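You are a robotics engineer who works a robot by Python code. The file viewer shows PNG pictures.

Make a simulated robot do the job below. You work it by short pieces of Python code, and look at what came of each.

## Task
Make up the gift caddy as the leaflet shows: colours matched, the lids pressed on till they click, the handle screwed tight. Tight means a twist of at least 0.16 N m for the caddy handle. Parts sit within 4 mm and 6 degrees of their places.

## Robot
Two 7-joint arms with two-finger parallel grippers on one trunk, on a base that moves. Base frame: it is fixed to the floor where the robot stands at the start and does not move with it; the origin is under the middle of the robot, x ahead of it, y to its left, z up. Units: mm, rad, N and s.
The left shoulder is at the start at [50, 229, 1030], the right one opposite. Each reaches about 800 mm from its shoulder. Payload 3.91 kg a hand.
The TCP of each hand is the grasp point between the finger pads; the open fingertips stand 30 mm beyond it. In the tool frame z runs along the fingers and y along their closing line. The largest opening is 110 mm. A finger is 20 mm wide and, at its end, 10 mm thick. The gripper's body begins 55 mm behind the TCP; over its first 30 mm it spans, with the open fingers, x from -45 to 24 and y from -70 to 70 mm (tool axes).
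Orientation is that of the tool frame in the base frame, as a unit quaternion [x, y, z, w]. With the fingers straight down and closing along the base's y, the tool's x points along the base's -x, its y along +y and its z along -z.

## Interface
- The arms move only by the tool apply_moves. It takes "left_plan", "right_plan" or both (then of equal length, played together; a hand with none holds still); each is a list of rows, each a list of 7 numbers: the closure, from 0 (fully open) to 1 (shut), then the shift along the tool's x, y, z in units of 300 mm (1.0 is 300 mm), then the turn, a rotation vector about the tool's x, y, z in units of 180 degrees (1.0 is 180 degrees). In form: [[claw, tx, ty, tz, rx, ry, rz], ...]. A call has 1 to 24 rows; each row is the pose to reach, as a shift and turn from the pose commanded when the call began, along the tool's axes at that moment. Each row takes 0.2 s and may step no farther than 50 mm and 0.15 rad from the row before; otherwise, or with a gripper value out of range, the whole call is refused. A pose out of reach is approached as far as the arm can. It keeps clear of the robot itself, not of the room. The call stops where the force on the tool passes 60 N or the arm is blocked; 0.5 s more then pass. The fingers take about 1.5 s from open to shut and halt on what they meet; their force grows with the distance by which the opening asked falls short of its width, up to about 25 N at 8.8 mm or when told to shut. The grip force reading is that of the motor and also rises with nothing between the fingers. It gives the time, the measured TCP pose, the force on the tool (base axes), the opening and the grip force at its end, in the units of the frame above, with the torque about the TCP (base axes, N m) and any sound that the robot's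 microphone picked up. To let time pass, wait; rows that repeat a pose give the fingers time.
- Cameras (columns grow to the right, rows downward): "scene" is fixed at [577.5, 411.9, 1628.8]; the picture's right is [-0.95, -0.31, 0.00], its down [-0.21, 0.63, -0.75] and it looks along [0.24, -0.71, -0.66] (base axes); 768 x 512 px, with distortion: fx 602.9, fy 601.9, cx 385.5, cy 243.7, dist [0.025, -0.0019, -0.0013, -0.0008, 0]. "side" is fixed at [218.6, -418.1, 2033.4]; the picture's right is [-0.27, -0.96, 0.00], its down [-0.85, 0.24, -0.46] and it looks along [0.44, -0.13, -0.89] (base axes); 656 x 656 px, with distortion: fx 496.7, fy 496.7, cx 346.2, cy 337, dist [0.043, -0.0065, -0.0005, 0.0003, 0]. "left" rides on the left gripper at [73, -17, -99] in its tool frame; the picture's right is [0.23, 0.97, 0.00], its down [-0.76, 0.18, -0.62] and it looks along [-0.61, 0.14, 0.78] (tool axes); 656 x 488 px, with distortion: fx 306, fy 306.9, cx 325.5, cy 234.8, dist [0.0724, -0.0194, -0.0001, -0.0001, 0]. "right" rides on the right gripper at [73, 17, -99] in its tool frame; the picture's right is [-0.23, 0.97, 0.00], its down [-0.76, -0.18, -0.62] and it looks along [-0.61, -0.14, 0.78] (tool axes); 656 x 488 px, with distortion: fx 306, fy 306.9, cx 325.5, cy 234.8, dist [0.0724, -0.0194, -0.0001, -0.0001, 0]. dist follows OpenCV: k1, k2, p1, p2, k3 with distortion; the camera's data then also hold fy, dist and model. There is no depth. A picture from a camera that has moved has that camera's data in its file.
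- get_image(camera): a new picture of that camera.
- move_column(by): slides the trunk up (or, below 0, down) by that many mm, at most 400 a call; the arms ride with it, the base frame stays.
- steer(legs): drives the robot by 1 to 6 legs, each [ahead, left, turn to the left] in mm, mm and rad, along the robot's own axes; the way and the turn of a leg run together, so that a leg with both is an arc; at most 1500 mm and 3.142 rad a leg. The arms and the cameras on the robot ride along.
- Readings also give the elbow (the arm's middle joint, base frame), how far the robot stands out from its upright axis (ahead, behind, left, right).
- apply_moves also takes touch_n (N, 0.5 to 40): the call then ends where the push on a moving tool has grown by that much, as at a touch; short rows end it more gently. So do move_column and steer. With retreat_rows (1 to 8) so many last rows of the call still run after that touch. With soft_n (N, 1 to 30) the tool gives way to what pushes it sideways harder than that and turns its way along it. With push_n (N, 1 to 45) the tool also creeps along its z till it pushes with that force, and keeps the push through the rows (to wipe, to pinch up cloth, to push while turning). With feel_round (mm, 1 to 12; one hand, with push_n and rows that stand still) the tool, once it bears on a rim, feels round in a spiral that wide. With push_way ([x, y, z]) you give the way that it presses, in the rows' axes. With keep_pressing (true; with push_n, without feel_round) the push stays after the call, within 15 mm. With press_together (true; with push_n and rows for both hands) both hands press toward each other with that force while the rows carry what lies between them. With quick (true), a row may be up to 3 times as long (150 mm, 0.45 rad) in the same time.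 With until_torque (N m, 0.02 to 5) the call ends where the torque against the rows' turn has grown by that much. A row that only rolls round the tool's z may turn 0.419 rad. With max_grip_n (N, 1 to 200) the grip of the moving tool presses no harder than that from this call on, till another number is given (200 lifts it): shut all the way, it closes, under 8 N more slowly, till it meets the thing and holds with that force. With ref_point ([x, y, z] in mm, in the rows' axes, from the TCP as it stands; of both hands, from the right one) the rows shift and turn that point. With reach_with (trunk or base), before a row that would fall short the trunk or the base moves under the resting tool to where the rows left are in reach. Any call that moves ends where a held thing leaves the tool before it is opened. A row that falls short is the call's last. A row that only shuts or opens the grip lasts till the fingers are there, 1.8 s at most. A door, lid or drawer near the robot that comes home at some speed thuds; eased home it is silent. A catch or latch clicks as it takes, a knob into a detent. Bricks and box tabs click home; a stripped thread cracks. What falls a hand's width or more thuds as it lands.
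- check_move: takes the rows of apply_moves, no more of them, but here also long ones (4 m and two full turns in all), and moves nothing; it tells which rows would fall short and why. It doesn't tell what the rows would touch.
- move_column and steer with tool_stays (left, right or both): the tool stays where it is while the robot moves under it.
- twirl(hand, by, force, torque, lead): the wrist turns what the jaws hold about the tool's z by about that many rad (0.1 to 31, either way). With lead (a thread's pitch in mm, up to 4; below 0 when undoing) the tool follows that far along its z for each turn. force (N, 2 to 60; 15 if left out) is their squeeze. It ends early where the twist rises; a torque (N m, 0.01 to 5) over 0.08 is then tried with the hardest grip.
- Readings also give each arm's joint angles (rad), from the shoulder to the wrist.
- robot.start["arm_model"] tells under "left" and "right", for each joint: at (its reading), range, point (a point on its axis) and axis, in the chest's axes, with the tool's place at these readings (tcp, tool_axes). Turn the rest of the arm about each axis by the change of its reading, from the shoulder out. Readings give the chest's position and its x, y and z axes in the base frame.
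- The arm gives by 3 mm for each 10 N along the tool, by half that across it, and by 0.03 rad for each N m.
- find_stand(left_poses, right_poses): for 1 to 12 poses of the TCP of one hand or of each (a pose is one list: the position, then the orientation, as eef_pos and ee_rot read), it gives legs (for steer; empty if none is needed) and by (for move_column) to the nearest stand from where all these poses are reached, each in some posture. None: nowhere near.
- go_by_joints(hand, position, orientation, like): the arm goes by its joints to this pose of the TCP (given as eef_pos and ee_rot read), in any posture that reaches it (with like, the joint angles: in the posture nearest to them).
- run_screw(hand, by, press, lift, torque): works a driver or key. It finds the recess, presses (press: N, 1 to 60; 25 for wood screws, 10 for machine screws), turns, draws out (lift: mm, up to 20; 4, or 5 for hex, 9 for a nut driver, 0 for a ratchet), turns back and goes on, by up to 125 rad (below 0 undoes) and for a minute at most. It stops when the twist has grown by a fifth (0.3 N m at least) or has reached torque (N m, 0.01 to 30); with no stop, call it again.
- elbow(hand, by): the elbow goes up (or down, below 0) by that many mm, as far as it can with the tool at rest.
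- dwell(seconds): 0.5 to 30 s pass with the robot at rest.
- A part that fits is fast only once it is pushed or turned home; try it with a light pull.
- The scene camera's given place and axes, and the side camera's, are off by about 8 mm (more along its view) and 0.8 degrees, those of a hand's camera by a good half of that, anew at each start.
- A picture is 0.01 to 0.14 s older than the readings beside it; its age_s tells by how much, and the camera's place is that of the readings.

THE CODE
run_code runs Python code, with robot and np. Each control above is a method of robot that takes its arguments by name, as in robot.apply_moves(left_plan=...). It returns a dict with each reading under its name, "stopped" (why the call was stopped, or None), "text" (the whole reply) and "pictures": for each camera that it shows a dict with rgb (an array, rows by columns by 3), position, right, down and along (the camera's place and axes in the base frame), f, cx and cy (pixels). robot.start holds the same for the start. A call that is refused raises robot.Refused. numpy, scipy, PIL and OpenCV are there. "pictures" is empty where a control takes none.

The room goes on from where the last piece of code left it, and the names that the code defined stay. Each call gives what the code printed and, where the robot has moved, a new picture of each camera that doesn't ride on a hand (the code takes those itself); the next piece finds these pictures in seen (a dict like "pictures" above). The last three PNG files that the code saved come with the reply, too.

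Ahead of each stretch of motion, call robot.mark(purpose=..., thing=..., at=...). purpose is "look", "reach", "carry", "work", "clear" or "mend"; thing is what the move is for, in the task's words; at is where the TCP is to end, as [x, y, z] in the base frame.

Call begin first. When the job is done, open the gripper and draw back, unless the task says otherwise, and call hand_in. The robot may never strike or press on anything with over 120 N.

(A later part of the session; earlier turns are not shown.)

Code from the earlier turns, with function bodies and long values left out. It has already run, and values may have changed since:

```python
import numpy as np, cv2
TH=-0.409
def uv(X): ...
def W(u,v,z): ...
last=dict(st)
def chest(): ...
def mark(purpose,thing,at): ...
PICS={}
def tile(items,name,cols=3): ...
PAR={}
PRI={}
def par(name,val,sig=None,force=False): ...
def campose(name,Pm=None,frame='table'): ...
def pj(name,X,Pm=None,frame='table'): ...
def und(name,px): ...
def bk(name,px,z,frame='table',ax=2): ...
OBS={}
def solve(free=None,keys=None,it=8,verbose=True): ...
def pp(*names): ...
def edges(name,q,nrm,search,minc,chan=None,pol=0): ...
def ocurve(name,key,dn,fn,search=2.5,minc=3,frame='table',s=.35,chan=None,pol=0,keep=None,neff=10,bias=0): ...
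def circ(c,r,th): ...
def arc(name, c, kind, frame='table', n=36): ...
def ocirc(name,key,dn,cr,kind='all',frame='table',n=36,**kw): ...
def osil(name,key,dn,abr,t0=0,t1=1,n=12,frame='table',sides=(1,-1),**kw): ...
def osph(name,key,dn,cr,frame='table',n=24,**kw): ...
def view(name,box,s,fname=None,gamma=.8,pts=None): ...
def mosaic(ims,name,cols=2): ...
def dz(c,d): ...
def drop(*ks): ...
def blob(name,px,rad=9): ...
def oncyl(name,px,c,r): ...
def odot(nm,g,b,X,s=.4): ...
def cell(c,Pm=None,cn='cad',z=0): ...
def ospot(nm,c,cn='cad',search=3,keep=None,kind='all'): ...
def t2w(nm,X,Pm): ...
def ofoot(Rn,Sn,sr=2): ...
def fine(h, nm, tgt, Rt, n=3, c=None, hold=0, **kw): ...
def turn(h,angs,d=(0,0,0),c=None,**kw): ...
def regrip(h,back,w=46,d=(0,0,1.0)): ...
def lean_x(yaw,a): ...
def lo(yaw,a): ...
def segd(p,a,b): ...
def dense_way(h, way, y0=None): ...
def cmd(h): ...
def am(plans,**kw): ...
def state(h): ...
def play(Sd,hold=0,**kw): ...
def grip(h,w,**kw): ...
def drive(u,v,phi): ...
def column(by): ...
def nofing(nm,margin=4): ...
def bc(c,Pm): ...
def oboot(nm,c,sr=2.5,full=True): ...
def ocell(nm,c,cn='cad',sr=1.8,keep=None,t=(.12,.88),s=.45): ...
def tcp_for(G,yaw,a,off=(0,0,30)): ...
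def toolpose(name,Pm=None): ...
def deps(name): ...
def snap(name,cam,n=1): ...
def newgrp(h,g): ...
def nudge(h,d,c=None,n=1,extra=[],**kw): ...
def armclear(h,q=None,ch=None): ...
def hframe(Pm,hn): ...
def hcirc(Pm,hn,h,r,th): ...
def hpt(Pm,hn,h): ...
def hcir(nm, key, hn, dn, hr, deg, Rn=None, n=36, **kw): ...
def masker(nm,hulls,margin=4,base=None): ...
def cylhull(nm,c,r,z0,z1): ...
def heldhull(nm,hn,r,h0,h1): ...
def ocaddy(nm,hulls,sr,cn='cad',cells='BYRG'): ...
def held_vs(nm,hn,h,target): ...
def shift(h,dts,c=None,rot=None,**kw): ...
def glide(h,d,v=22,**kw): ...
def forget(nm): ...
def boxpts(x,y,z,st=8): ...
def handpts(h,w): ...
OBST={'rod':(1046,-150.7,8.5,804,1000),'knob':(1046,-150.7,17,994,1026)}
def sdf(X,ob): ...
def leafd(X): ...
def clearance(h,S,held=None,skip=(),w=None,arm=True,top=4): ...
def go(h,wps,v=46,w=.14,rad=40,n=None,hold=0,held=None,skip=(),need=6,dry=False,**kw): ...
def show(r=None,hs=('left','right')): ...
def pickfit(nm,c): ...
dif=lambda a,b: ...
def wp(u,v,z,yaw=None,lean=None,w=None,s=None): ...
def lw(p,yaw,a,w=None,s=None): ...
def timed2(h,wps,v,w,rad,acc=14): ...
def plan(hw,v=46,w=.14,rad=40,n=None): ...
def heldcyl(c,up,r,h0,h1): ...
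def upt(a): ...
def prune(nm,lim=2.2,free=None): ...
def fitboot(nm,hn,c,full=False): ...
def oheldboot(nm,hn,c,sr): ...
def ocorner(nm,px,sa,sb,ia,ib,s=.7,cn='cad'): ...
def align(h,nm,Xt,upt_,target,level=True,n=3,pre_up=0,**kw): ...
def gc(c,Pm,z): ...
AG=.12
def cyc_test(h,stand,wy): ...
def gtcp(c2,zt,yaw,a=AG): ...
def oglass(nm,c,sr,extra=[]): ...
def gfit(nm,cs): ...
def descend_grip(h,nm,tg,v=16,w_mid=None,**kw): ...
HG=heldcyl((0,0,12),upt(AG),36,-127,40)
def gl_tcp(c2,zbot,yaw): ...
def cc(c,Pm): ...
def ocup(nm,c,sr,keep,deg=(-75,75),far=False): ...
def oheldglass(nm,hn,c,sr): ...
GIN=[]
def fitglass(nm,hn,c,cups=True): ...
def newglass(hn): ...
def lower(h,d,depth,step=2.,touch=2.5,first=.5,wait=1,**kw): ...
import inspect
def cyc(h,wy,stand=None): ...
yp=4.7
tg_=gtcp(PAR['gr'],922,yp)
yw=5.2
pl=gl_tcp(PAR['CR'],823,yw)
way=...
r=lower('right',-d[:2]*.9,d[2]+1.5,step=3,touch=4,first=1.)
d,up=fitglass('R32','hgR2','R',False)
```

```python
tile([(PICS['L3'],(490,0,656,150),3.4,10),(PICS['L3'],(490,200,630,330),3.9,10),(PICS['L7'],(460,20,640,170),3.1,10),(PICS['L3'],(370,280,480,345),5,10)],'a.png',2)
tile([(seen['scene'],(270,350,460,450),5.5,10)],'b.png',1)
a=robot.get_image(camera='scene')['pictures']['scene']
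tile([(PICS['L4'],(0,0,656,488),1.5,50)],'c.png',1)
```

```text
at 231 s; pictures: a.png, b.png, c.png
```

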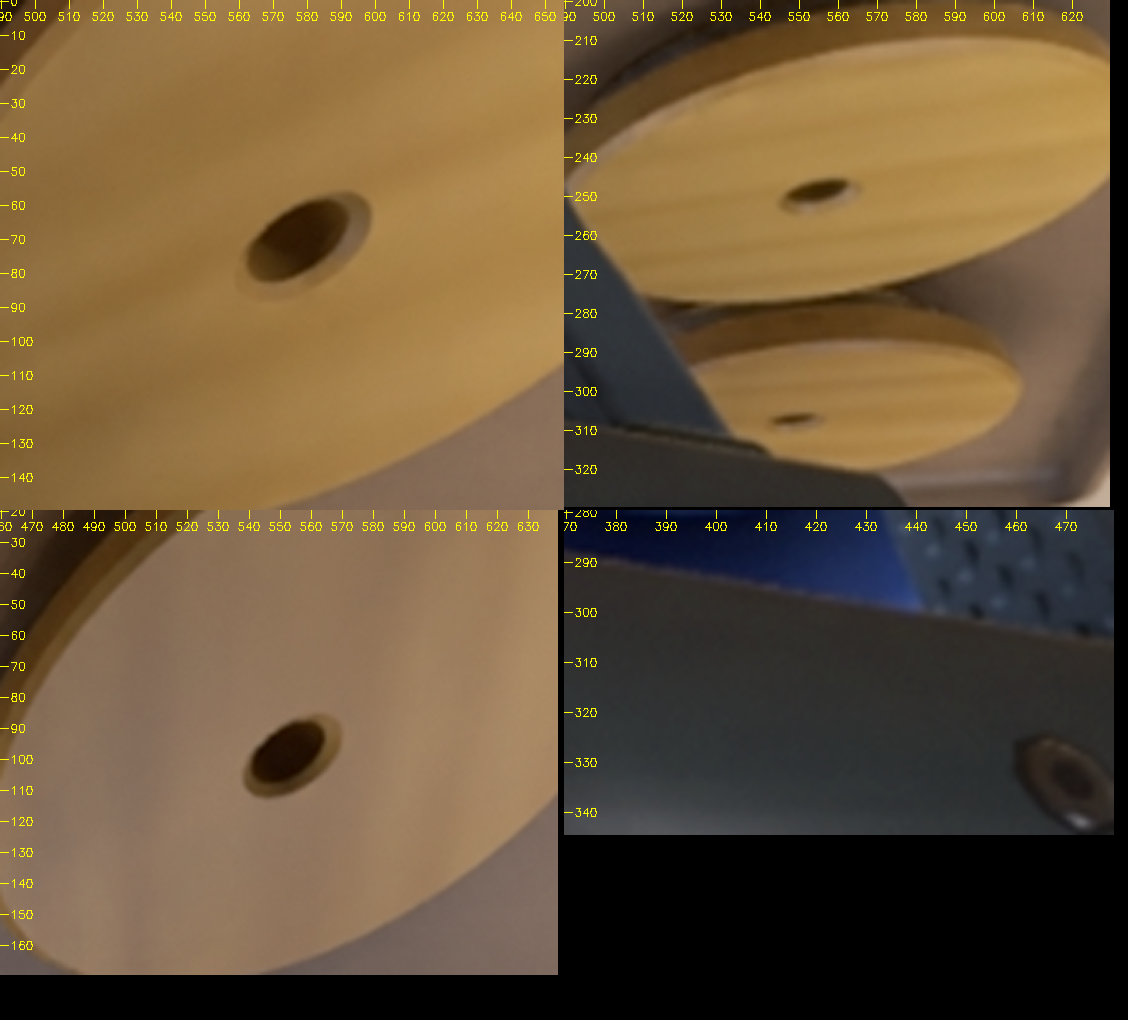

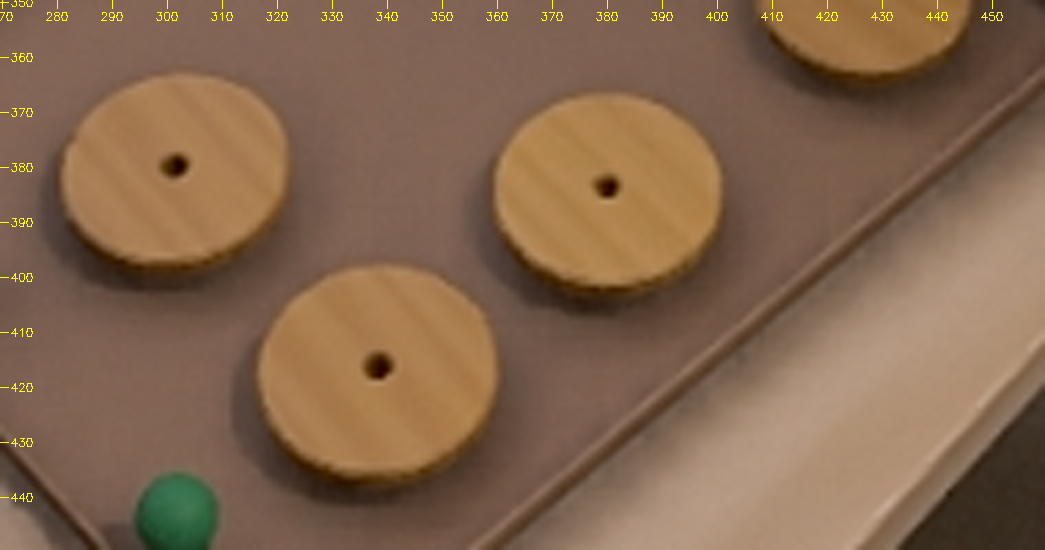

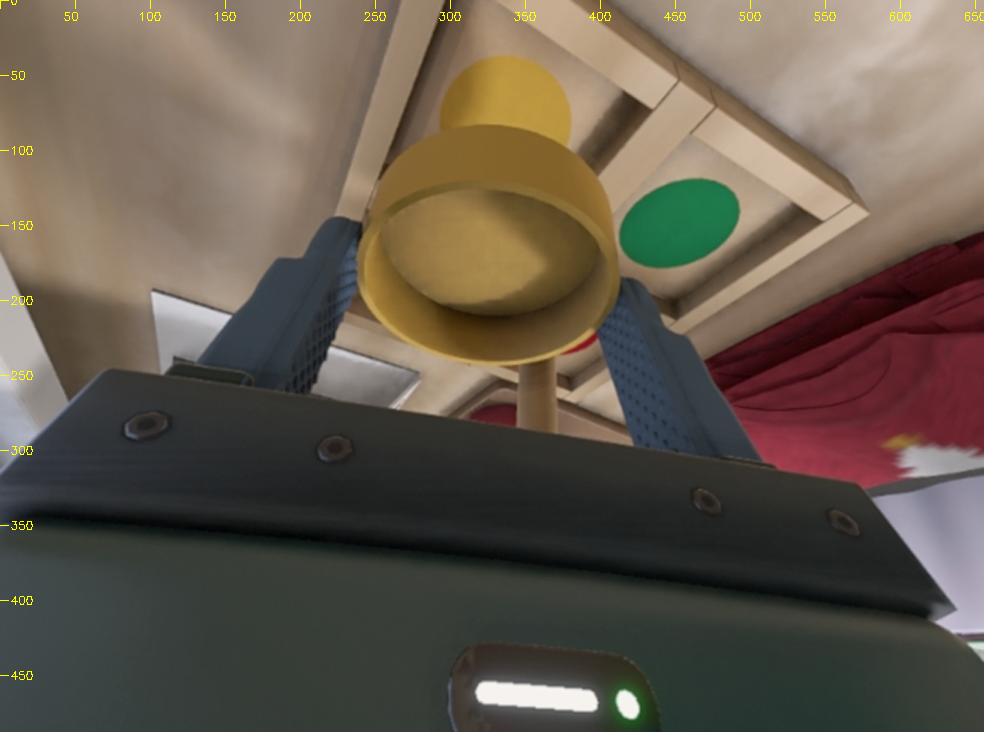

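```python
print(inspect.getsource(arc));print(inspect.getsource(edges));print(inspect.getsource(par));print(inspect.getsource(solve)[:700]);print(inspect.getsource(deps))
for nm,l,px in [('L3','lid2',[[600,209.5],[560,212],[530,222],[560,274.5],[600,262],[530,277]]),('L7','lid4',[[500,41],[480,66],[600,148],[540,169.5]]),('L3','lid1',[[600,138],[640,119],[500,14]])]:
    X=bk(nm,px,799.3);print(nm,l,np.linalg.norm(X[:,:2]-PAR[l][:2],axis=1).round(1))
print([k for k in OBS if 'lid' in str(k)])
tile([(PICS['L3'],(470,170,656,300),5.5,10,.55)],'a.png',1)
tile([(PICS['L2'],(340,80,560,260),4.6,10,.6)],'b.png',1)
```

```text
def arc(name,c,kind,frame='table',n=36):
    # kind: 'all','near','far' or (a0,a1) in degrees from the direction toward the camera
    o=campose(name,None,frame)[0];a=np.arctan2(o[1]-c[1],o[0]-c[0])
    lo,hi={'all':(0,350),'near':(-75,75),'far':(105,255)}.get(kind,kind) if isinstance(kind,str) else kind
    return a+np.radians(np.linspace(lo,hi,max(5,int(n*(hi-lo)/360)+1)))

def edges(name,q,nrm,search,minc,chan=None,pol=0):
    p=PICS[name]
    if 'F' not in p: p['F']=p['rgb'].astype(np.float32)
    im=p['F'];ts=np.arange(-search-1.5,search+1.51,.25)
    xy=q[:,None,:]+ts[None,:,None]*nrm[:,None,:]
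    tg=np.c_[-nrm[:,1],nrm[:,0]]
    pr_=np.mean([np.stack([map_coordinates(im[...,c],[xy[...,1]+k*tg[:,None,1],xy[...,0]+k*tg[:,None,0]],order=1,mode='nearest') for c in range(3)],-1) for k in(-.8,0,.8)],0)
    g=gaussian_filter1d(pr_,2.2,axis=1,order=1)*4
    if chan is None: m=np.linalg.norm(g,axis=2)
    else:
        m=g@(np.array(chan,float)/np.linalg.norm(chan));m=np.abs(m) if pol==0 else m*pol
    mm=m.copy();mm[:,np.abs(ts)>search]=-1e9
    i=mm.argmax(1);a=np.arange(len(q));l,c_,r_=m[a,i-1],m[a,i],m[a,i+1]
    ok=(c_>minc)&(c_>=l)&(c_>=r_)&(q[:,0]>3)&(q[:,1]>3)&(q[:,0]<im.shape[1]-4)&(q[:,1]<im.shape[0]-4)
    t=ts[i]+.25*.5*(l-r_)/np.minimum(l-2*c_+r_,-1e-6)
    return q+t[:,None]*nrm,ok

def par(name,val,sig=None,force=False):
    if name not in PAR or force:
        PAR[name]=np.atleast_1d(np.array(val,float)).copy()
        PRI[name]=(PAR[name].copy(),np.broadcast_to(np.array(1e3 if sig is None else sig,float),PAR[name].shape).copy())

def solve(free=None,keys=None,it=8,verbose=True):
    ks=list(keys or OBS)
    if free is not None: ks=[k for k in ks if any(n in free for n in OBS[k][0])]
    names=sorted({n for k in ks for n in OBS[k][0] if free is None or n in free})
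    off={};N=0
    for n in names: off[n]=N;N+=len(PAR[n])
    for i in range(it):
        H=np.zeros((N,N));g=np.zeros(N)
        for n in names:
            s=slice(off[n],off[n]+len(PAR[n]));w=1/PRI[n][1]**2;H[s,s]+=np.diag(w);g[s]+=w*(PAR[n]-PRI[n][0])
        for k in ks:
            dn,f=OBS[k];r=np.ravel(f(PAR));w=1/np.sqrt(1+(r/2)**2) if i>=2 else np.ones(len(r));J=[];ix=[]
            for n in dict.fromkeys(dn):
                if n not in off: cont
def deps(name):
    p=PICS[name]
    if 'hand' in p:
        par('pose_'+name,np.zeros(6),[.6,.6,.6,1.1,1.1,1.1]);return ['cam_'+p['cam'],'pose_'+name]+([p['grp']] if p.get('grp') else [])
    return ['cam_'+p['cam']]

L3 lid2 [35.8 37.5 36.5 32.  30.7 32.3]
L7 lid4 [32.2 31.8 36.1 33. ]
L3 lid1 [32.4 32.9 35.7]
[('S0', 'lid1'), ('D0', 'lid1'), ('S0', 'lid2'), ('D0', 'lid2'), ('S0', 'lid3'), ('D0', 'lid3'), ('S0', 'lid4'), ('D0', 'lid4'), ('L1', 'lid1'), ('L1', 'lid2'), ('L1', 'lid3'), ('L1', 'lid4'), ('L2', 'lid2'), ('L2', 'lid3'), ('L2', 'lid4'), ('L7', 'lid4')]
at 231 s; pictures: a.png, b.png
```

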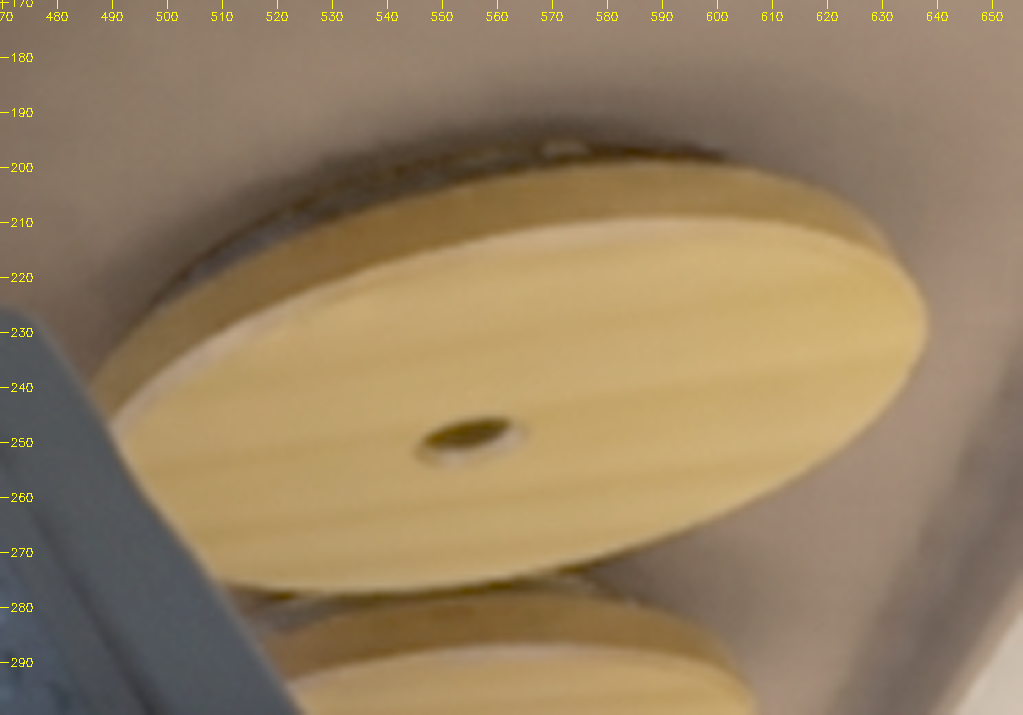

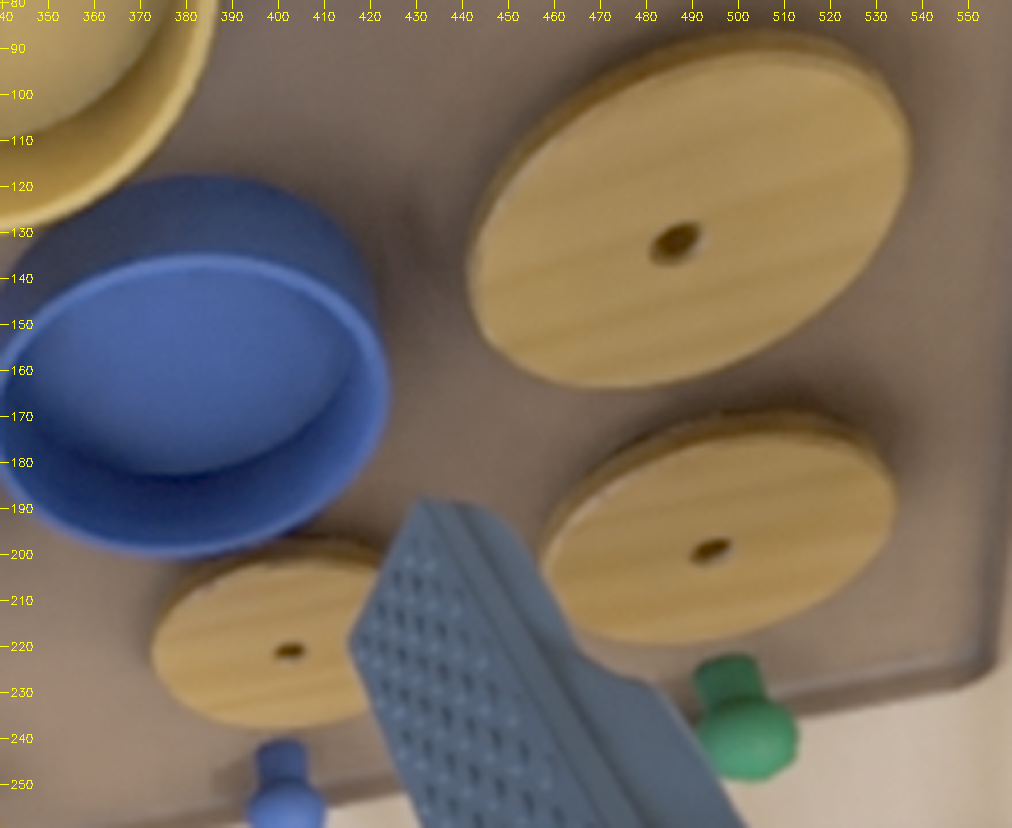

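```python
drop(*[k for k in list(OBS) if 'lid' in str(k[1]) and k[0].startswith('L')])
par('lq',[798.5,34.5,7.5,1.0,5.0],[3,3,3,.5,1],True)   # ztop, r, thickness, chamfer, hole outer r
for i in range(1,5): par('ld%d'%i,PAR['lid%d'%i][:2],3,True)
def lc(l,Pm,h=0): return np.r_[Pm[l][:2],Pm['lq'][0]+h]
def olid(nm,l,sr,hulls=[],bottom=True,hole=True):
    kp=masker(nm,hulls,3,nofing(nm)) if 'hand' in PICS[nm] else None;d=[l,'lq']
    ocirc(nm,l+'f',d,lambda Pm:(lc(l,Pm,-.3*Pm['lq'][3]),Pm['lq'][1]-.3*Pm['lq'][3]),(95,265),search=sr,minc=2,keep=kp,chan=(1,.6,-1.3))
    ocirc(nm,l+'n',d,lambda Pm:(lc(l,Pm,-Pm['lq'][3]),Pm['lq'][1]),(-60,60),search=min(sr,2.5),minc=2,keep=kp,chan=(1,1,1))
    if bottom: ocirc(nm,l+'b',d,lambda Pm:(lc(l,Pm,-Pm['lq'][2]),Pm['lq'][1]),(-55,55),search=min(sr,2.5),minc=2,keep=kp,chan=(1,.6,-1.3))
LP=[('L2','ld2'),('L2','ld3'),('L3','ld2'),('L3','ld1'),('L7','ld4'),('L1','ld1'),('L1','ld2')]
# seed from the hole centres
seedpx={('L2','ld2'):(486.8,132.3),('L2','ld3'):(494.5,199),('L3','ld2'):(555.5,249.8),('L3','ld1'):(579,72),('L7','ld4'):(553.5,99)}
for (nm,l),px in seedpx.items(): print(nm,l,[bk(nm,px,z)[:2].round(1) for z in(797,799.5)],PAR[l].round(1),PICS[nm].get('grp'))
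```

```text
L2 ld2 [array([759.7, 161.8]), array([759.9, 159.6])] [759.2 160. ] gL2
L2 ld3 [array([767.4, 251.5]), array([767.5, 248.3])] [766.8 249.5] gL2
L3 ld2 [array([759.3, 163.3]), array([759.9, 158.6])] [759.2 160. ] gL2
L3 ld1 [array([749.5,  50.3]), array([750.4,  48.3])] [748.4  48.8] gL2
L7 ld4 [array([863.4, 242.7]), array([861.5, 241.8])] [861.3 241. ] gL7
at 231 s; pictures: none, as the robot has not moved
```

```python
LP=[('L2','ld2'),('L2','ld3'),('L3','ld2'),('L3','ld1'),('L7','ld4')]
PAR['lq'][:]=[798.8,34.3,7.5,1,5];PAR['ld2'][:]=[759.8,160];PAR['ld3'][:]=[767.5,249.3];PAR['ld1'][:]=[750.1,48.8];PAR['ld4'][:]=[862,242]
for l in ['ld1','ld2','ld3','ld4']: PRI[l]=(PAR[l].copy(),np.array([2.,2.]))
fr=['lq','ld1','ld2','ld3','ld4']
for sr in (4,3,2,2):
    for nm,l in LP:
        olid(nm,l,sr)
        if nm!='L2': ocirc(nm,l+'h',[l,'lq'],lambda Pm,l=l:(lc(l,Pm),Pm['lq'][4]),'all',search=min(sr,2),minc=1.5,n=18,s=.7)
    solve(free=fr,verbose=sr==2)
pp(*fr)
mosaic([view('L3',(470,170,656,300),3.2,gamma=.6),view('L2',(430,80,560,230),3.2),view('L7',(440,0,656,190),2.6),view('L3',(450,0,656,170),2.8)],'a.png')
```

```text
rms 0.61 worst [(('L3', 'ld1n'), np.float64(1.4)), (('L3', 'ld2f'), np.float64(0.7)), (('L7', 'ld4f'), np.float64(0.7)), (('L3', 'ld1f'), np.float64(0.7)), (('L7', 'ld4h'), np.float64(0.7)), (('L3', 'ld1h'), np.float64(0.6))]
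rms 0.61 worst [(('L3', 'ld1n'), np.float64(1.4)), (('L3', 'ld2f'), np.float64(0.7)), (('L7', 'ld4f'), np.float64(0.7)), (('L7', 'ld4h'), np.float64(0.7)), (('L3', 'ld1f'), np.float64(0.7)), (('L3', 'ld1h'), np.float64(0.6))]
lq [798.44  34.33   8.03   1.85   4.87] +- [0.12 0.04 0.11 0.1  0.04]
ld1 [750.18  49.36] +- [0.05 0.1 ]
ld2 [759.67 161.15] +- [0.06 0.16]
ld3 [767.49 251.05] +- [0.14 0.18]
ld4 [862.61 242.2 ] +- [0.09 0.06]
at 231 s; pictures: a.png
```

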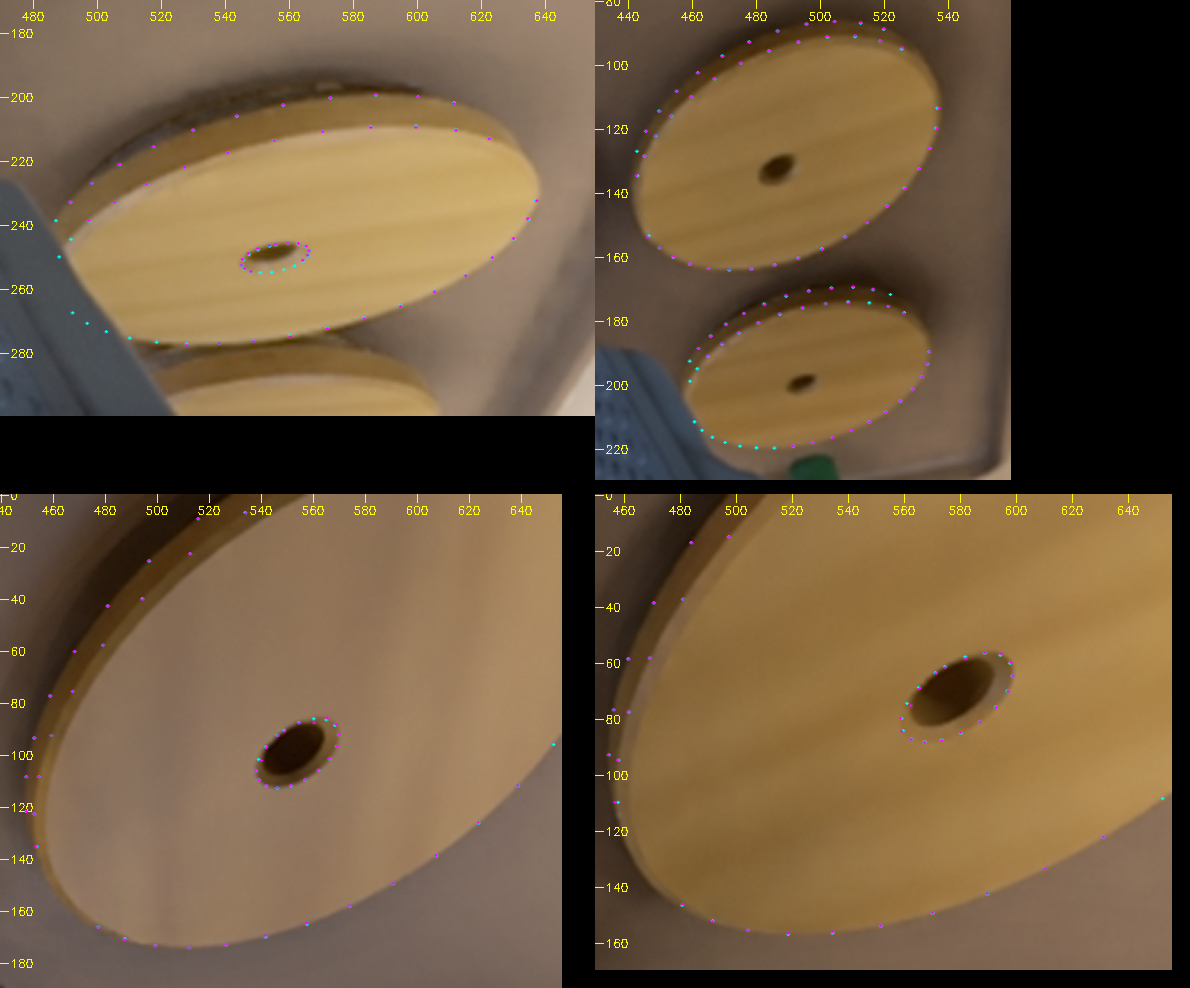

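```python
a=snap('S32','scene',1)
print(bk('S32',[[209,358],[355,268],[467,355],[318,482]],787).round())
ST=(410,-275,-0.585,1195)
print(state('left'))
y=-1.45
for l,c in [('ld1','Y'),('ld2','G'),('ld4','B'),('ld3','R')]:
    p=PAR[l];q=PAR['C'+c]
    cyc_test('left',ST,[(*p,880,y,0),(*p,818,y,0),(*p,900,y,0),(*q,1040,y,0),(*q,990,y,0)])
```

```text
[[1022.  313.  787.]
 [ 989.  -20.  787.]
 [ 690.    6.  787.]
 [ 717.  342.  787.]]
[ 21.93426    247.86744086 960.3          0.92323977  -0.05943139  -0.07979122   0.16363636]
every row is in reach
[750.  49. 880.] [ 1.17  2.28 -1.97  2.37  1.22 -0.9  -0.71] err 0.0 elb [ 566.  192. 1261.]
[750.  49. 818.] [ 1.25  2.12 -2.22  2.24  1.03 -0.77 -0.56] err 0.0 elb [ 609.  195. 1230.]
[750.  49. 900.] [ 1.16  2.33 -1.89  2.4   1.29 -0.95 -0.75] err 0.0 elb [ 554.  189. 1270.]
[1095. -201. 1040.] [ 1.5   0.99 -1.33  1.2   1.47 -1.72 -0.67] err 0.1 elb [ 870.   -6. 1186.]
[1095. -201.  990.] [ 1.41  1.   -1.35  1.21  1.46 -1.61 -0.67] err 0.0 elb [ 868.   -4. 1169.]
every row is in reach
[760. 161. 880.] [ 1.26  2.41 -1.98  2.05  1.49 -0.91 -1.25] err 0.0 elb [ 524.  188. 1254.]
[760. 161. 818.] [ 1.36  2.29 -2.21  1.94  1.39 -0.78 -1.19] err 0.0 elb [ 554.  197. 1224.]
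[760. 161. 900.] [ 1.24  2.45 -1.92  2.08  1.53 -0.96 -1.27] err 0.0 elb [ 515.  185. 1263.]
[ 996. -201. 1040.] [ 1.39  1.2  -1.23  1.72  1.53 -1.75 -0.36] err 0.0 elb [ 842.   52. 1178.]
[ 996. -201.  990.] [ 1.3   1.21 -1.28  1.72  1.48 -1.62 -0.37] err 0.0 elb [ 839.   55. 1166.]
every row is in reach
[863. 242. 880.] [ 1.38  2.14 -1.94  1.51  1.72 -1.05 -1.55] err 0.0 elb [ 604.  197. 1216.]
[863. 242. 818.] [ 1.48  2.03 -2.19  1.41  1.76 -0.89 -1.57] err 0.0 elb [ 632.  194. 1195.]
[863. 242. 900.] [ 1.36  2.16 -1.87  1.54  1.72 -1.1  -1.54] err 0.0 elb [ 596.  197. 1222.]
[1096. -101. 1040.] [ 1.48  1.21 -1.32  1.25  1.49 -1.72 -0.84] err 0.0 elb [ 841.   53. 1188.]
[1096. -101.  990.] [ 1.38  1.21 -1.35  1.25  1.49 -1.59 -0.83] err 0.0 elb [ 839.   56. 1175.]
every row is in reach
[767. 251. 880.] [ 1.37  2.41 -1.99  1.72  1.65 -1.   -1.61] err 0.0 elb [ 520.  191. 1230.]
[767. 251. 818.] [ 1.49  2.32 -2.2   1.62  1.6  -0.88 -1.6 ] err 0.0 elb [ 542.  197. 1199.]
[767. 251. 900.] [ 1.34  2.44 -1.93  1.75  1.67 -1.04 -1.61] err 0.0 elb [ 514.  189. 1239.]
[ 997. -100. 1040.] [ 1.3   1.46 -1.17  1.76  1.57 -1.71 -0.58] err 0.0 elb [ 791.  115. 1189.]
[ 997. -100.  990.] [ 1.22  1.47 -1.23  1.76  1.53 -1.56 -0.58] err 0.0 elb [ 789.  116. 1184.]
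at 231 s; pictures: scene, side
```

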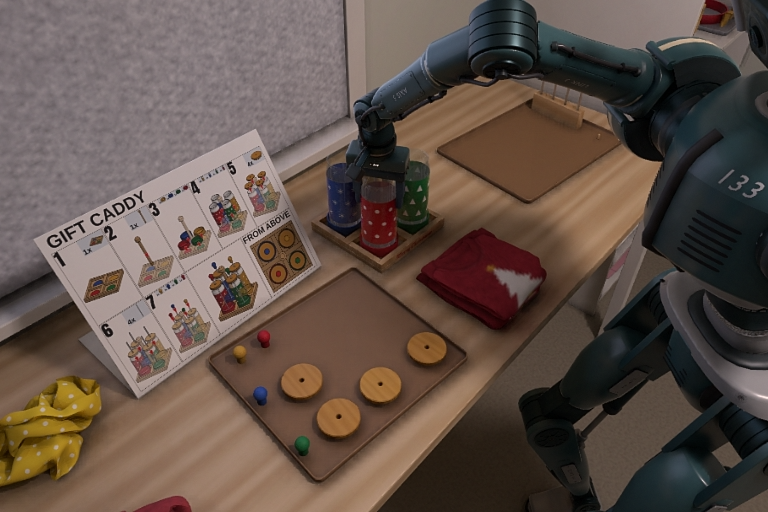

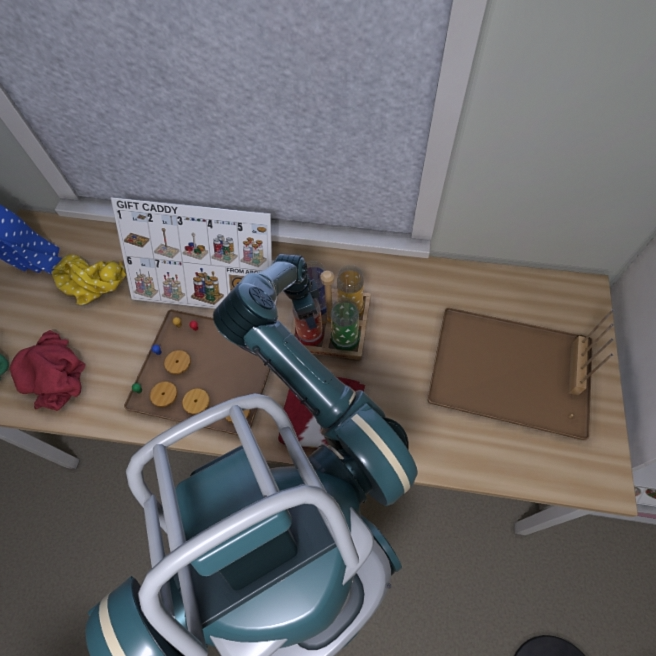

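```python
GIN.append('R');OBST['cR']=(*PAR['CR'],36,795,962)
s0=state('right')
way=[lw((s0[0]-2,s0[1]+3,1028),5.2,AG,88,s=24),lw((925,-165,1100),4.4,0,60)]
mark('clear','red glass',W(925,-165,1100))
r=grip('right',88)
r=go('right',way,rad=30)
```

```text
right uvz [ 996.2 -100.1  932.4] yaw 5.198 lean -0.058 0.101 w 88.2 gf 0.1 F [0.1 0.  0.4] T [-0.01 -0.   -0.01] 
    q [2.019, -0.178, 2.475, 1.587, 0.845, 0.777, -2.079] elb [ 754.  -69. 1310.] chest z 1195.0 t 231.4
  clear [('cR', (7.0, 'finger', 0)), ('cB', (9.3, 'finger', 0)), ('knob', (13.3, 'conn', 0)), ('rod', (21.8, 'conn', 0))]
  rows 11
right uvz [ 926.  -162.3 1101.5] yaw 4.396 lean 0.005 0.006 w 59.8 gf 0.1 F [ 0.5 -0.4  0.1] T [ 0.01  0.   -0.02] 
    q [2.471, -0.342, 2.276, 1.963, 0.81, 1.086, -1.513] elb [ 661. -106. 1419.] chest z 1195.0 t 234.5
at 234 s; pictures: scene, side
```

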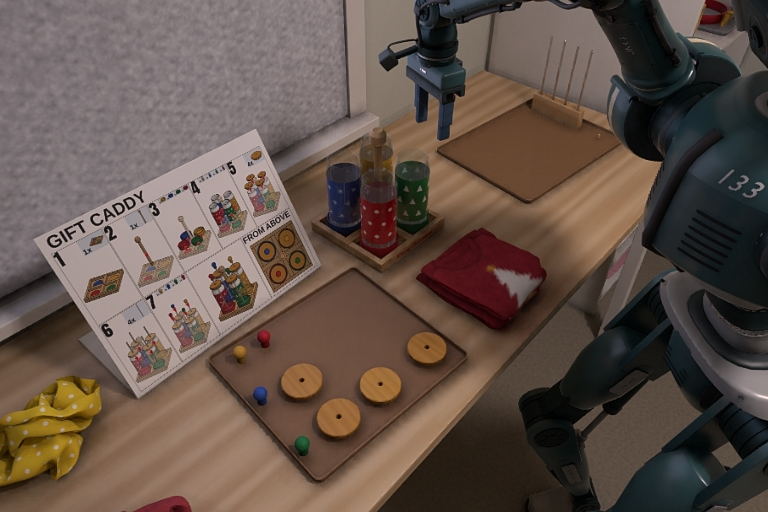

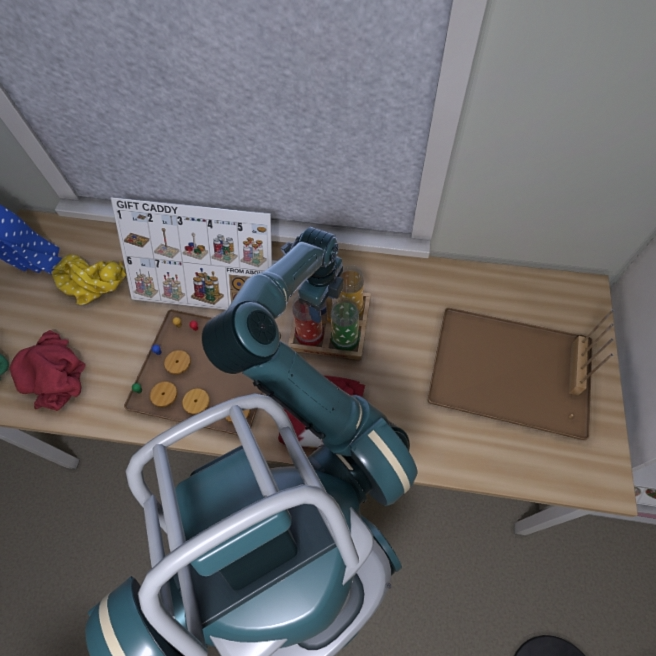

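```python
mark('reach','first lid',W(800,155,960))
r=drive(406,-275,-0.585)
print(r['stopped'],uv(chest()[0]),last['robot x, y, heading'][2]-TH,state('left'))
```

```text
left uvz [796.6 153.7 960.7] yaw -0.510 lean -0.088 0.047 w 91.6 gf 0.0 F [-0.1  0.1  0.3] T [-0.01 -0.03  0.01] 
    q [1.229, 2.478, -1.695, 2.066, 1.696, -1.056, -0.389] elb [ 503.  181. 1269.] chest z 1194.1 t 239.0
right uvz [ 510.6 -797.8 1101.1] yaw 2.960 lean 0.005 -0.006 w 59.8 gf 0.0 F [-0.5 -0.4 -0.1] T [-0.01  0.02 -0.01] 
    q [2.541, -0.279, 2.36, 1.965, 0.714, 1.019, -1.44] elb [ 509. -533. 1437.] chest z 1194.1 t 239.0
None [ 404.89072778 -275.82883924 1194.1       ] -0.5860000000000001 [796.58928203 153.6722348  960.7         -0.51023436  -0.08780725   0.04652499   0.16363636]
at 239 s; pictures: scene, side
```

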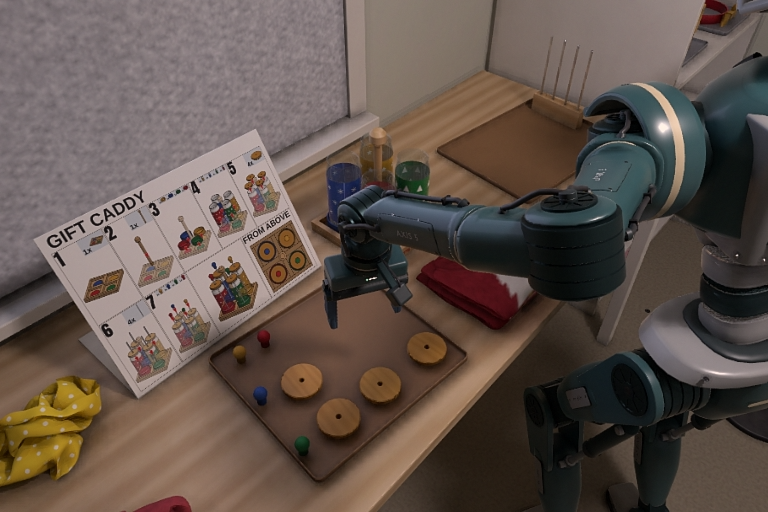

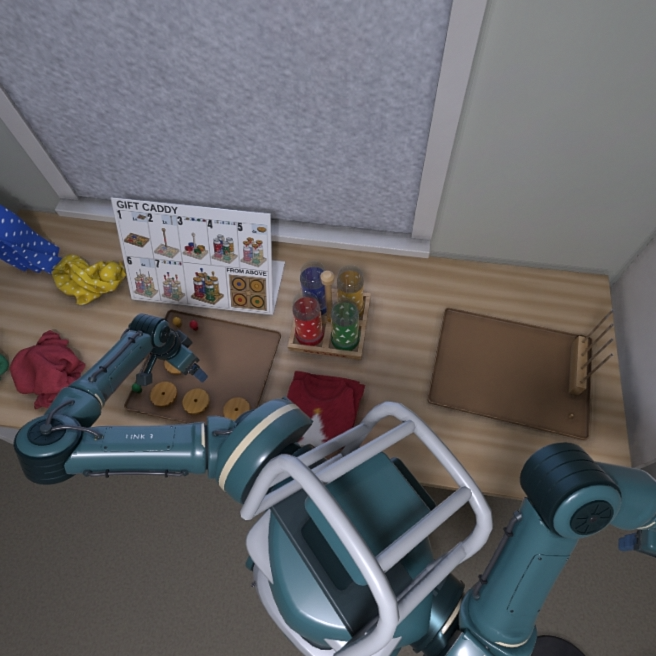

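```python
for i in range(1,5): OBST['ld%d'%i]=(*PAR['ld%d'%i],34.3,783,798.5)
for t in ['tg','tb','ty','tr']: OBST[t]=(*PAR[t][:2],12.5,783,818)
newgrp('left','gL30');snap('L30','left',1)
YL=-0.95
def lidtcp(l,h=0): return np.r_[PAR[l],PAR['lq'][0]-10.2+30+h]
def lidfit(nm,ls,extra=[]):
    fr=['pose_'+nm,PICS[nm]['grp']]+extra
    for sr in (5,3,2):
        for l in ls:
            olid(nm,l,sr);ocirc(nm,l+'h',[l,'lq'],lambda Pm,l=l:(lc(l,Pm),Pm['lq'][4]),'all',search=min(sr,3),minc=1.5,n=18,s=.8,keep=nofing(nm))
        solve(free=fr,verbose=sr==2)
    print(prune(nm,2.5,fr));pp(PICS[nm]['grp'],*extra)
tg_=lidtcp('ld2')
mark('reach','first lid',W(*tg_))
r=go('left',[lw(dz(tg_,70)+[2,0,0],YL,0,81),lw(dz(tg_,35),YL,0,81,s=12)],v=30,rad=30)
newgrp('left','gL31');snap('L31','left',1);lidfit('L31',['ld2']);view('L31',(0,0,656,488),1.5,'a.png');view('L30',(0,0,656,488),1.5,'b.png')
```

```text
clear [('ld2', (25.5, 'tip', 7)), ('ld3', (35.1, 'tip', 7)), ('ld1', (50.8, 'tip', 7)), ('ld4', (52.3, 'tip', 7))]
  rows 8
left uvz [758.5 162.6 850.1] yaw -0.948 lean -0.004 0.001 w 81.3 gf 0.1 F [-1.   0.1  1.4] T [ 0.02 -0.04  0.02] 
    q [1.278, 2.342, -2.079, 1.993, 1.459, -0.829, -0.721] elb [ 539.  194. 1243.] chest z 1194.1 t 241.0
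rms 2.58 worst [(('L31', 'ld2n'), np.float64(3.9)), (('L31', 'ld2b'), np.float64(2.9)), (('L31', 'ld2f'), np.float64(1.7)), (('L31', 'ld2h'), np.float64(0.7))]
[('L31', 'ld2n'), ('L31', 'ld2b')]
gL31 [ 1.26 -0.07 -1.17] +- [0.6  0.59 0.68]
at 241 s; pictures: scene, side, a.png, b.png
```

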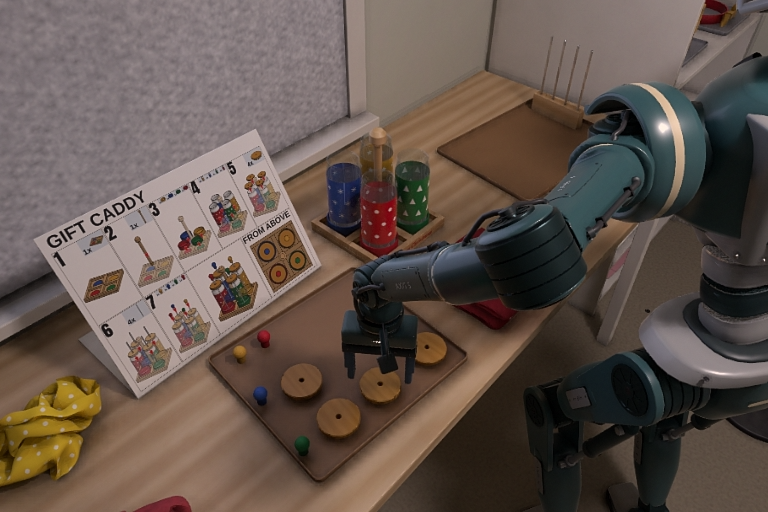

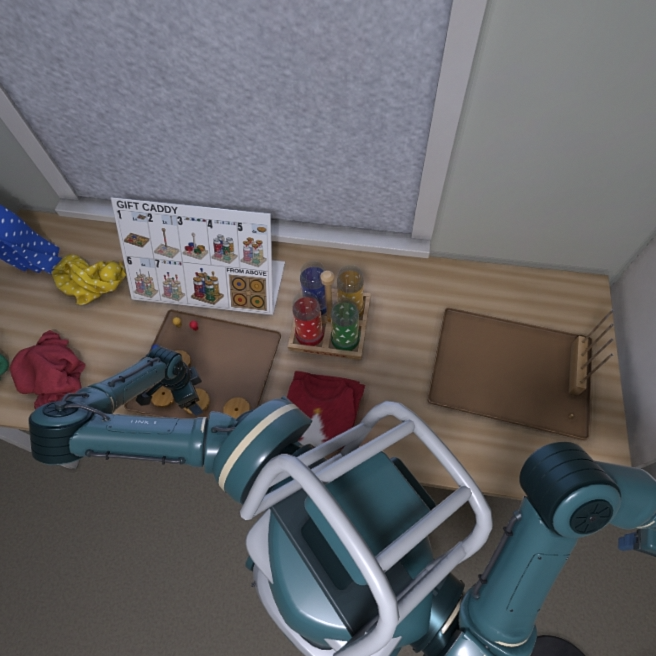

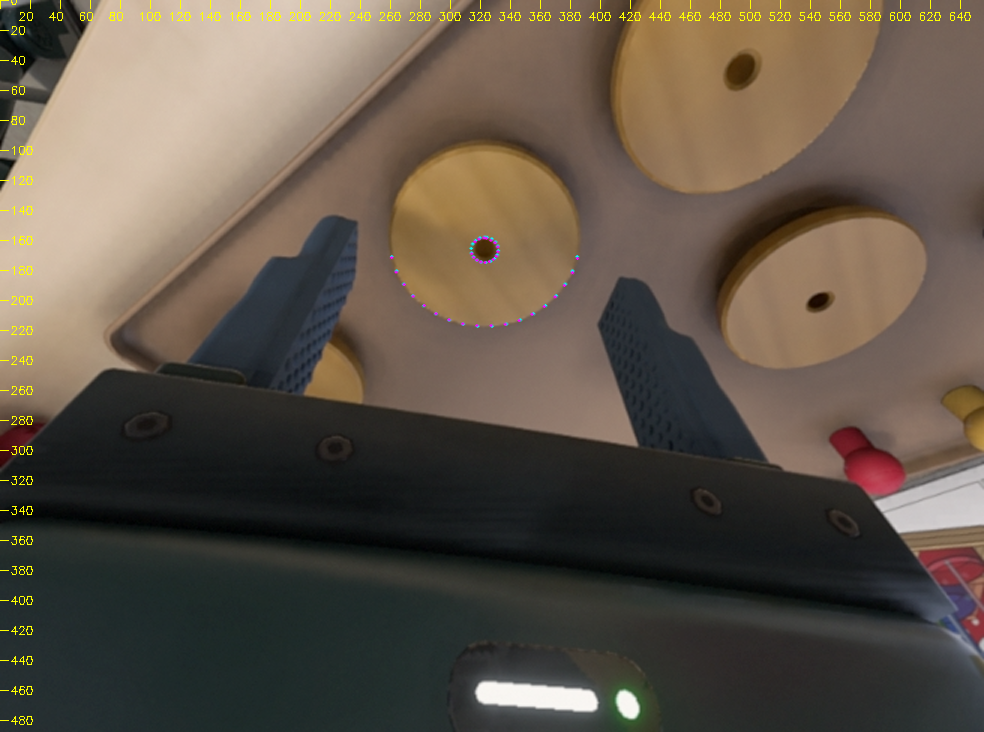

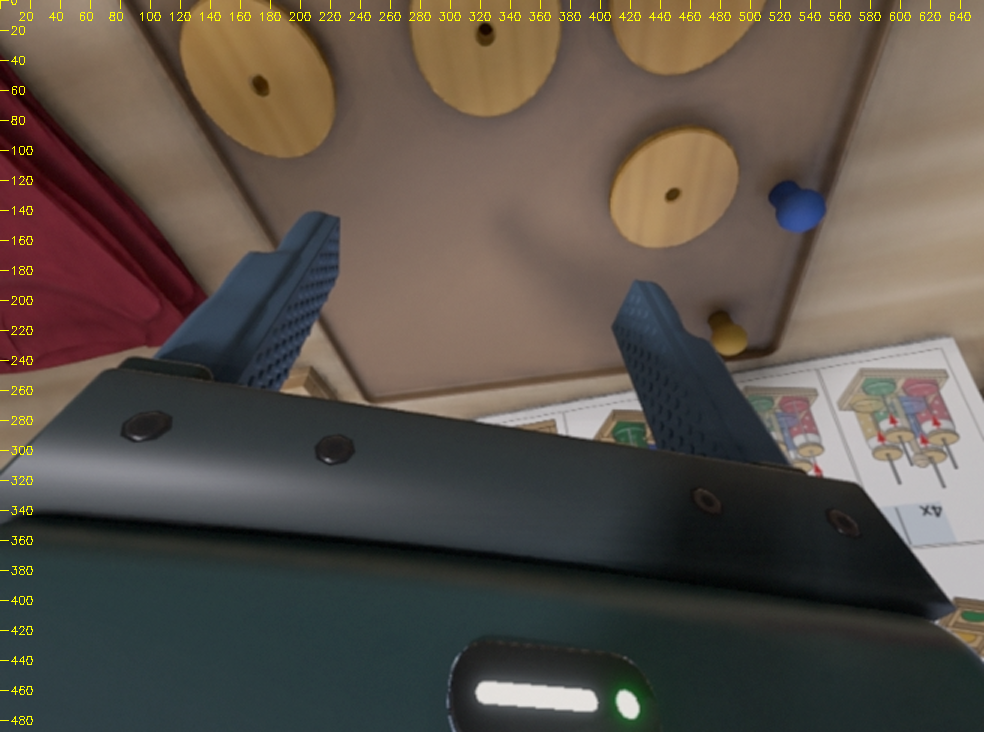

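```python
def olid(nm,l,sr,hulls=[],near=True):
    kp=masker(nm,hulls,3,nofing(nm));d=[l,'lq']
    ocirc(nm,l+'f',d,lambda Pm:(lc(l,Pm,-.3*Pm['lq'][3]),Pm['lq'][1]-.3*Pm['lq'][3]),(85,275),search=sr,minc=2,keep=kp,chan=(1,.6,-1.6))
    if near: ocirc(nm,l+'b',d,lambda Pm:(lc(l,Pm,-Pm['lq'][2]),Pm['lq'][1]),(-55,55),search=min(sr,2),minc=2,keep=kp,chan=(1,.3,-1.3))
    else: drop((nm,l+'b'))
def lidfit(nm,ls,extra=[]):
    fr=['pose_'+nm,PICS[nm]['grp']]+extra
    for it,sr in enumerate((5,3,2,2)):
        for l in ls:
            olid(nm,l,sr,near=it>1);ocirc(nm,l+'h',[l,'lq'],lambda Pm,l=l:(lc(l,Pm),Pm['lq'][4]),'all',search=min(sr,3),minc=1.5,n=18,s=.8,keep=nofing(nm))
        solve(free=fr,verbose=it==3)
    print(prune(nm,2.5,fr));pp(PICS[nm]['grp'],*extra)
forget('L31');lidfit('L31',['ld2','ld3','ld4'],['ld3','ld4']);lidfit('L30',['ld1','ld2','ld3','ld4'])
solve(free=['lq','ld1','ld2','ld3','ld4','gL30','gL31','pose_L30','pose_L31']);pp('lq','ld1','ld2','ld3','ld4','gL30','gL31')
mosaic([view('L31',(245,80,400,230),4),view('L31',(470,120,630,260),4)],'a.png')
```

```text
rms 1.03 worst [(('L31', 'ld2b'), np.float64(2.4)), (('L31', 'ld4f'), np.float64(1.4)), (('L31', 'ld3f'), np.float64(1.2)), (('L31', 'ld3b'), np.float64(1.1)), (('L31', 'ld2f'), np.float64(1.1)), (('L31', 'ld4b'), np.float64(1.1))]
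[]
gL31 [ 0.71  0.34 -0.47] +- [0.56 0.56 0.57]
ld3 [767.87 250.98] +- [0.08 0.07]
ld4 [862.55 242.26] +- [0.04 0.04]
rms 1.56 worst [(('L30', 'ld1b'), np.float64(3.5)), (('L30', 'ld2h'), np.float64(1.4)), (('L30', 'ld1f'), np.float64(1.4)), (('L30', 'ld4b'), np.float64(1.3)), (('L30', 'ld4f'), np.float64(1.1)), (('L30', 'ld4h'), np.float64(1.1))]
[('L30', 'ld1b')]
gL30 [ 0.52  0.27 -1.2 ] +- [0.58 0.58 0.57]
rms 0.89 worst [(('L31', 'ld2b'), np.float64(2.3)), (('L3', 'ld1n'), np.float64(1.5)), (('L30', 'ld4b'), np.float64(1.2)), (('L31', 'ld3b'), np.float64(1.2)), (('L31', 'ld4f'), np.float64(1.2)), (('L30', 'ld2h'), np.float64(1.1))]
lq [798.46  34.36   7.67   1.5    4.76] +- [0.08 0.03 0.08 0.07 0.03]
ld1 [750.15  49.15] +- [0.04 0.07]
ld2 [759.79 160.75] +- [0.05 0.09]
ld3 [767.76 250.67] +- [0.07 0.11]
ld4 [862.39 242.23] +- [0.06 0.05]
gL30 [ 0.53 -0.01 -0.85] +- [0.58 0.58 0.57]
gL31 [ 0.79  0.07 -0.14] +- [0.56 0.57 0.57]
at 241 s; pictures: a.png
```

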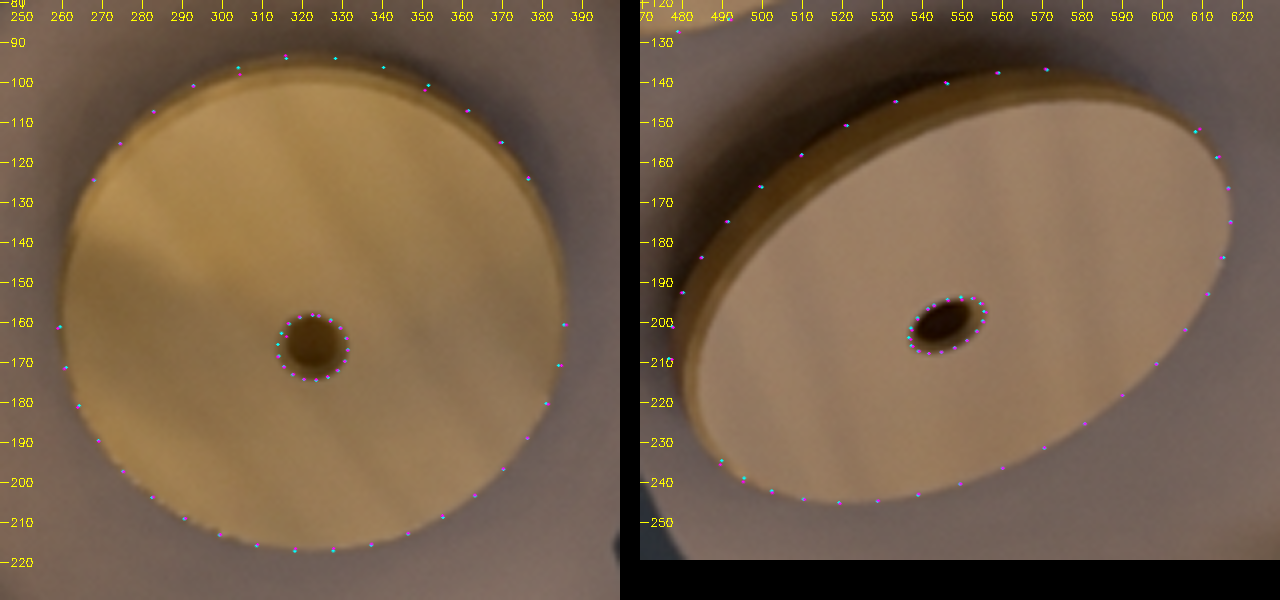

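```python
tg_=lidtcp('ld2')
mark('reach','first lid',W(*tg_))
r=descend_grip('left','L31',tg_,v=10,w_mid=77)
snap('L32','left',1)
def oheldlid(nm,hn,sr,near=True):
    kp=nofing(nm,2);d=['lq']
    hcir(nm,'hf',hn,d,lambda Pm:(-.3*Pm['lq'][3],Pm['lq'][1]-.3*Pm['lq'][3]),(125,235),search=sr,minc=2,keep=kp,chan=(1,.6,-1.6))
    hcir(nm,'hh',hn,d,lambda Pm:(0,Pm['lq'][4]),(0,345),n=20,search=min(sr,3),minc=1.5,keep=kp,s=.7)
    hcir(nm,'ht',hn,d,lambda Pm:(0,Pm['lq'][1]-Pm['lq'][3]),(-55,55),search=min(sr,2),minc=1.5,keep=kp,chan=(1,1,1),s=.5)
    if near: hcir(nm,'hb',hn,d,lambda Pm:(-Pm['lq'][2],Pm['lq'][1]),(-50,50),search=min(sr,2),minc=2,keep=kp,chan=(1,.3,-1.3),s=.5)
def newlid(hn,nm=None,l=None):
    x=np.array([0,0,19.8])
    if nm:
        t,R=toolpose(nm);x=R.T@(lc(l,PAR)-t);x[1]=0;up=R.T@[0,0,1.]
    par(hn,np.r_[x,0,0],[1.5,.7,1.5,10,10],True)
def fitheldlid(nm,hn):
    for it,sr in enumerate((5,3,2,2)):
        oheldlid(nm,hn,sr,it>1)
        if it==0: drop((nm,'ht'))
        solve(free=[hn],verbose=it==3)
    print(prune(nm,2.5,[hn]));pp(hn)
newlid('hl1','L32','ld2');print(PAR['hl1']);fitheldlid('L32','hl1');view('L32',(200,80,460,300),4,'a.png')
```

```text
left uvz [759.6 159.8 820.4] yaw -0.948 lean -0.004 0.001 w 67.8 gf 25.3 F [ 0.6 -0.5 -0.9] T [-0.   -0.02 -0.03] 
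    q [1.332, 2.272, -2.196, 1.939, 1.403, -0.759, -0.675] elb [ 555.  195. 1227.] chest z 1194.2 t 243.3
[ 0.50574383  0.         21.68972087  0.          0.        ]
rms 1.08 worst [(('L32', 'hb'), np.float64(1.5)), (('L32', 'ht'), np.float64(1.1)), (('L32', 'hh'), np.float64(0.9)), (('L32', 'hf'), np.float64(0.6))]
[]
hl1 [ 1.01 -0.05 20.67  0.6  -0.92] +- [0.11 0.07 0.28 4.72 5.34]
at 243 s; pictures: scene, side, a.png
```

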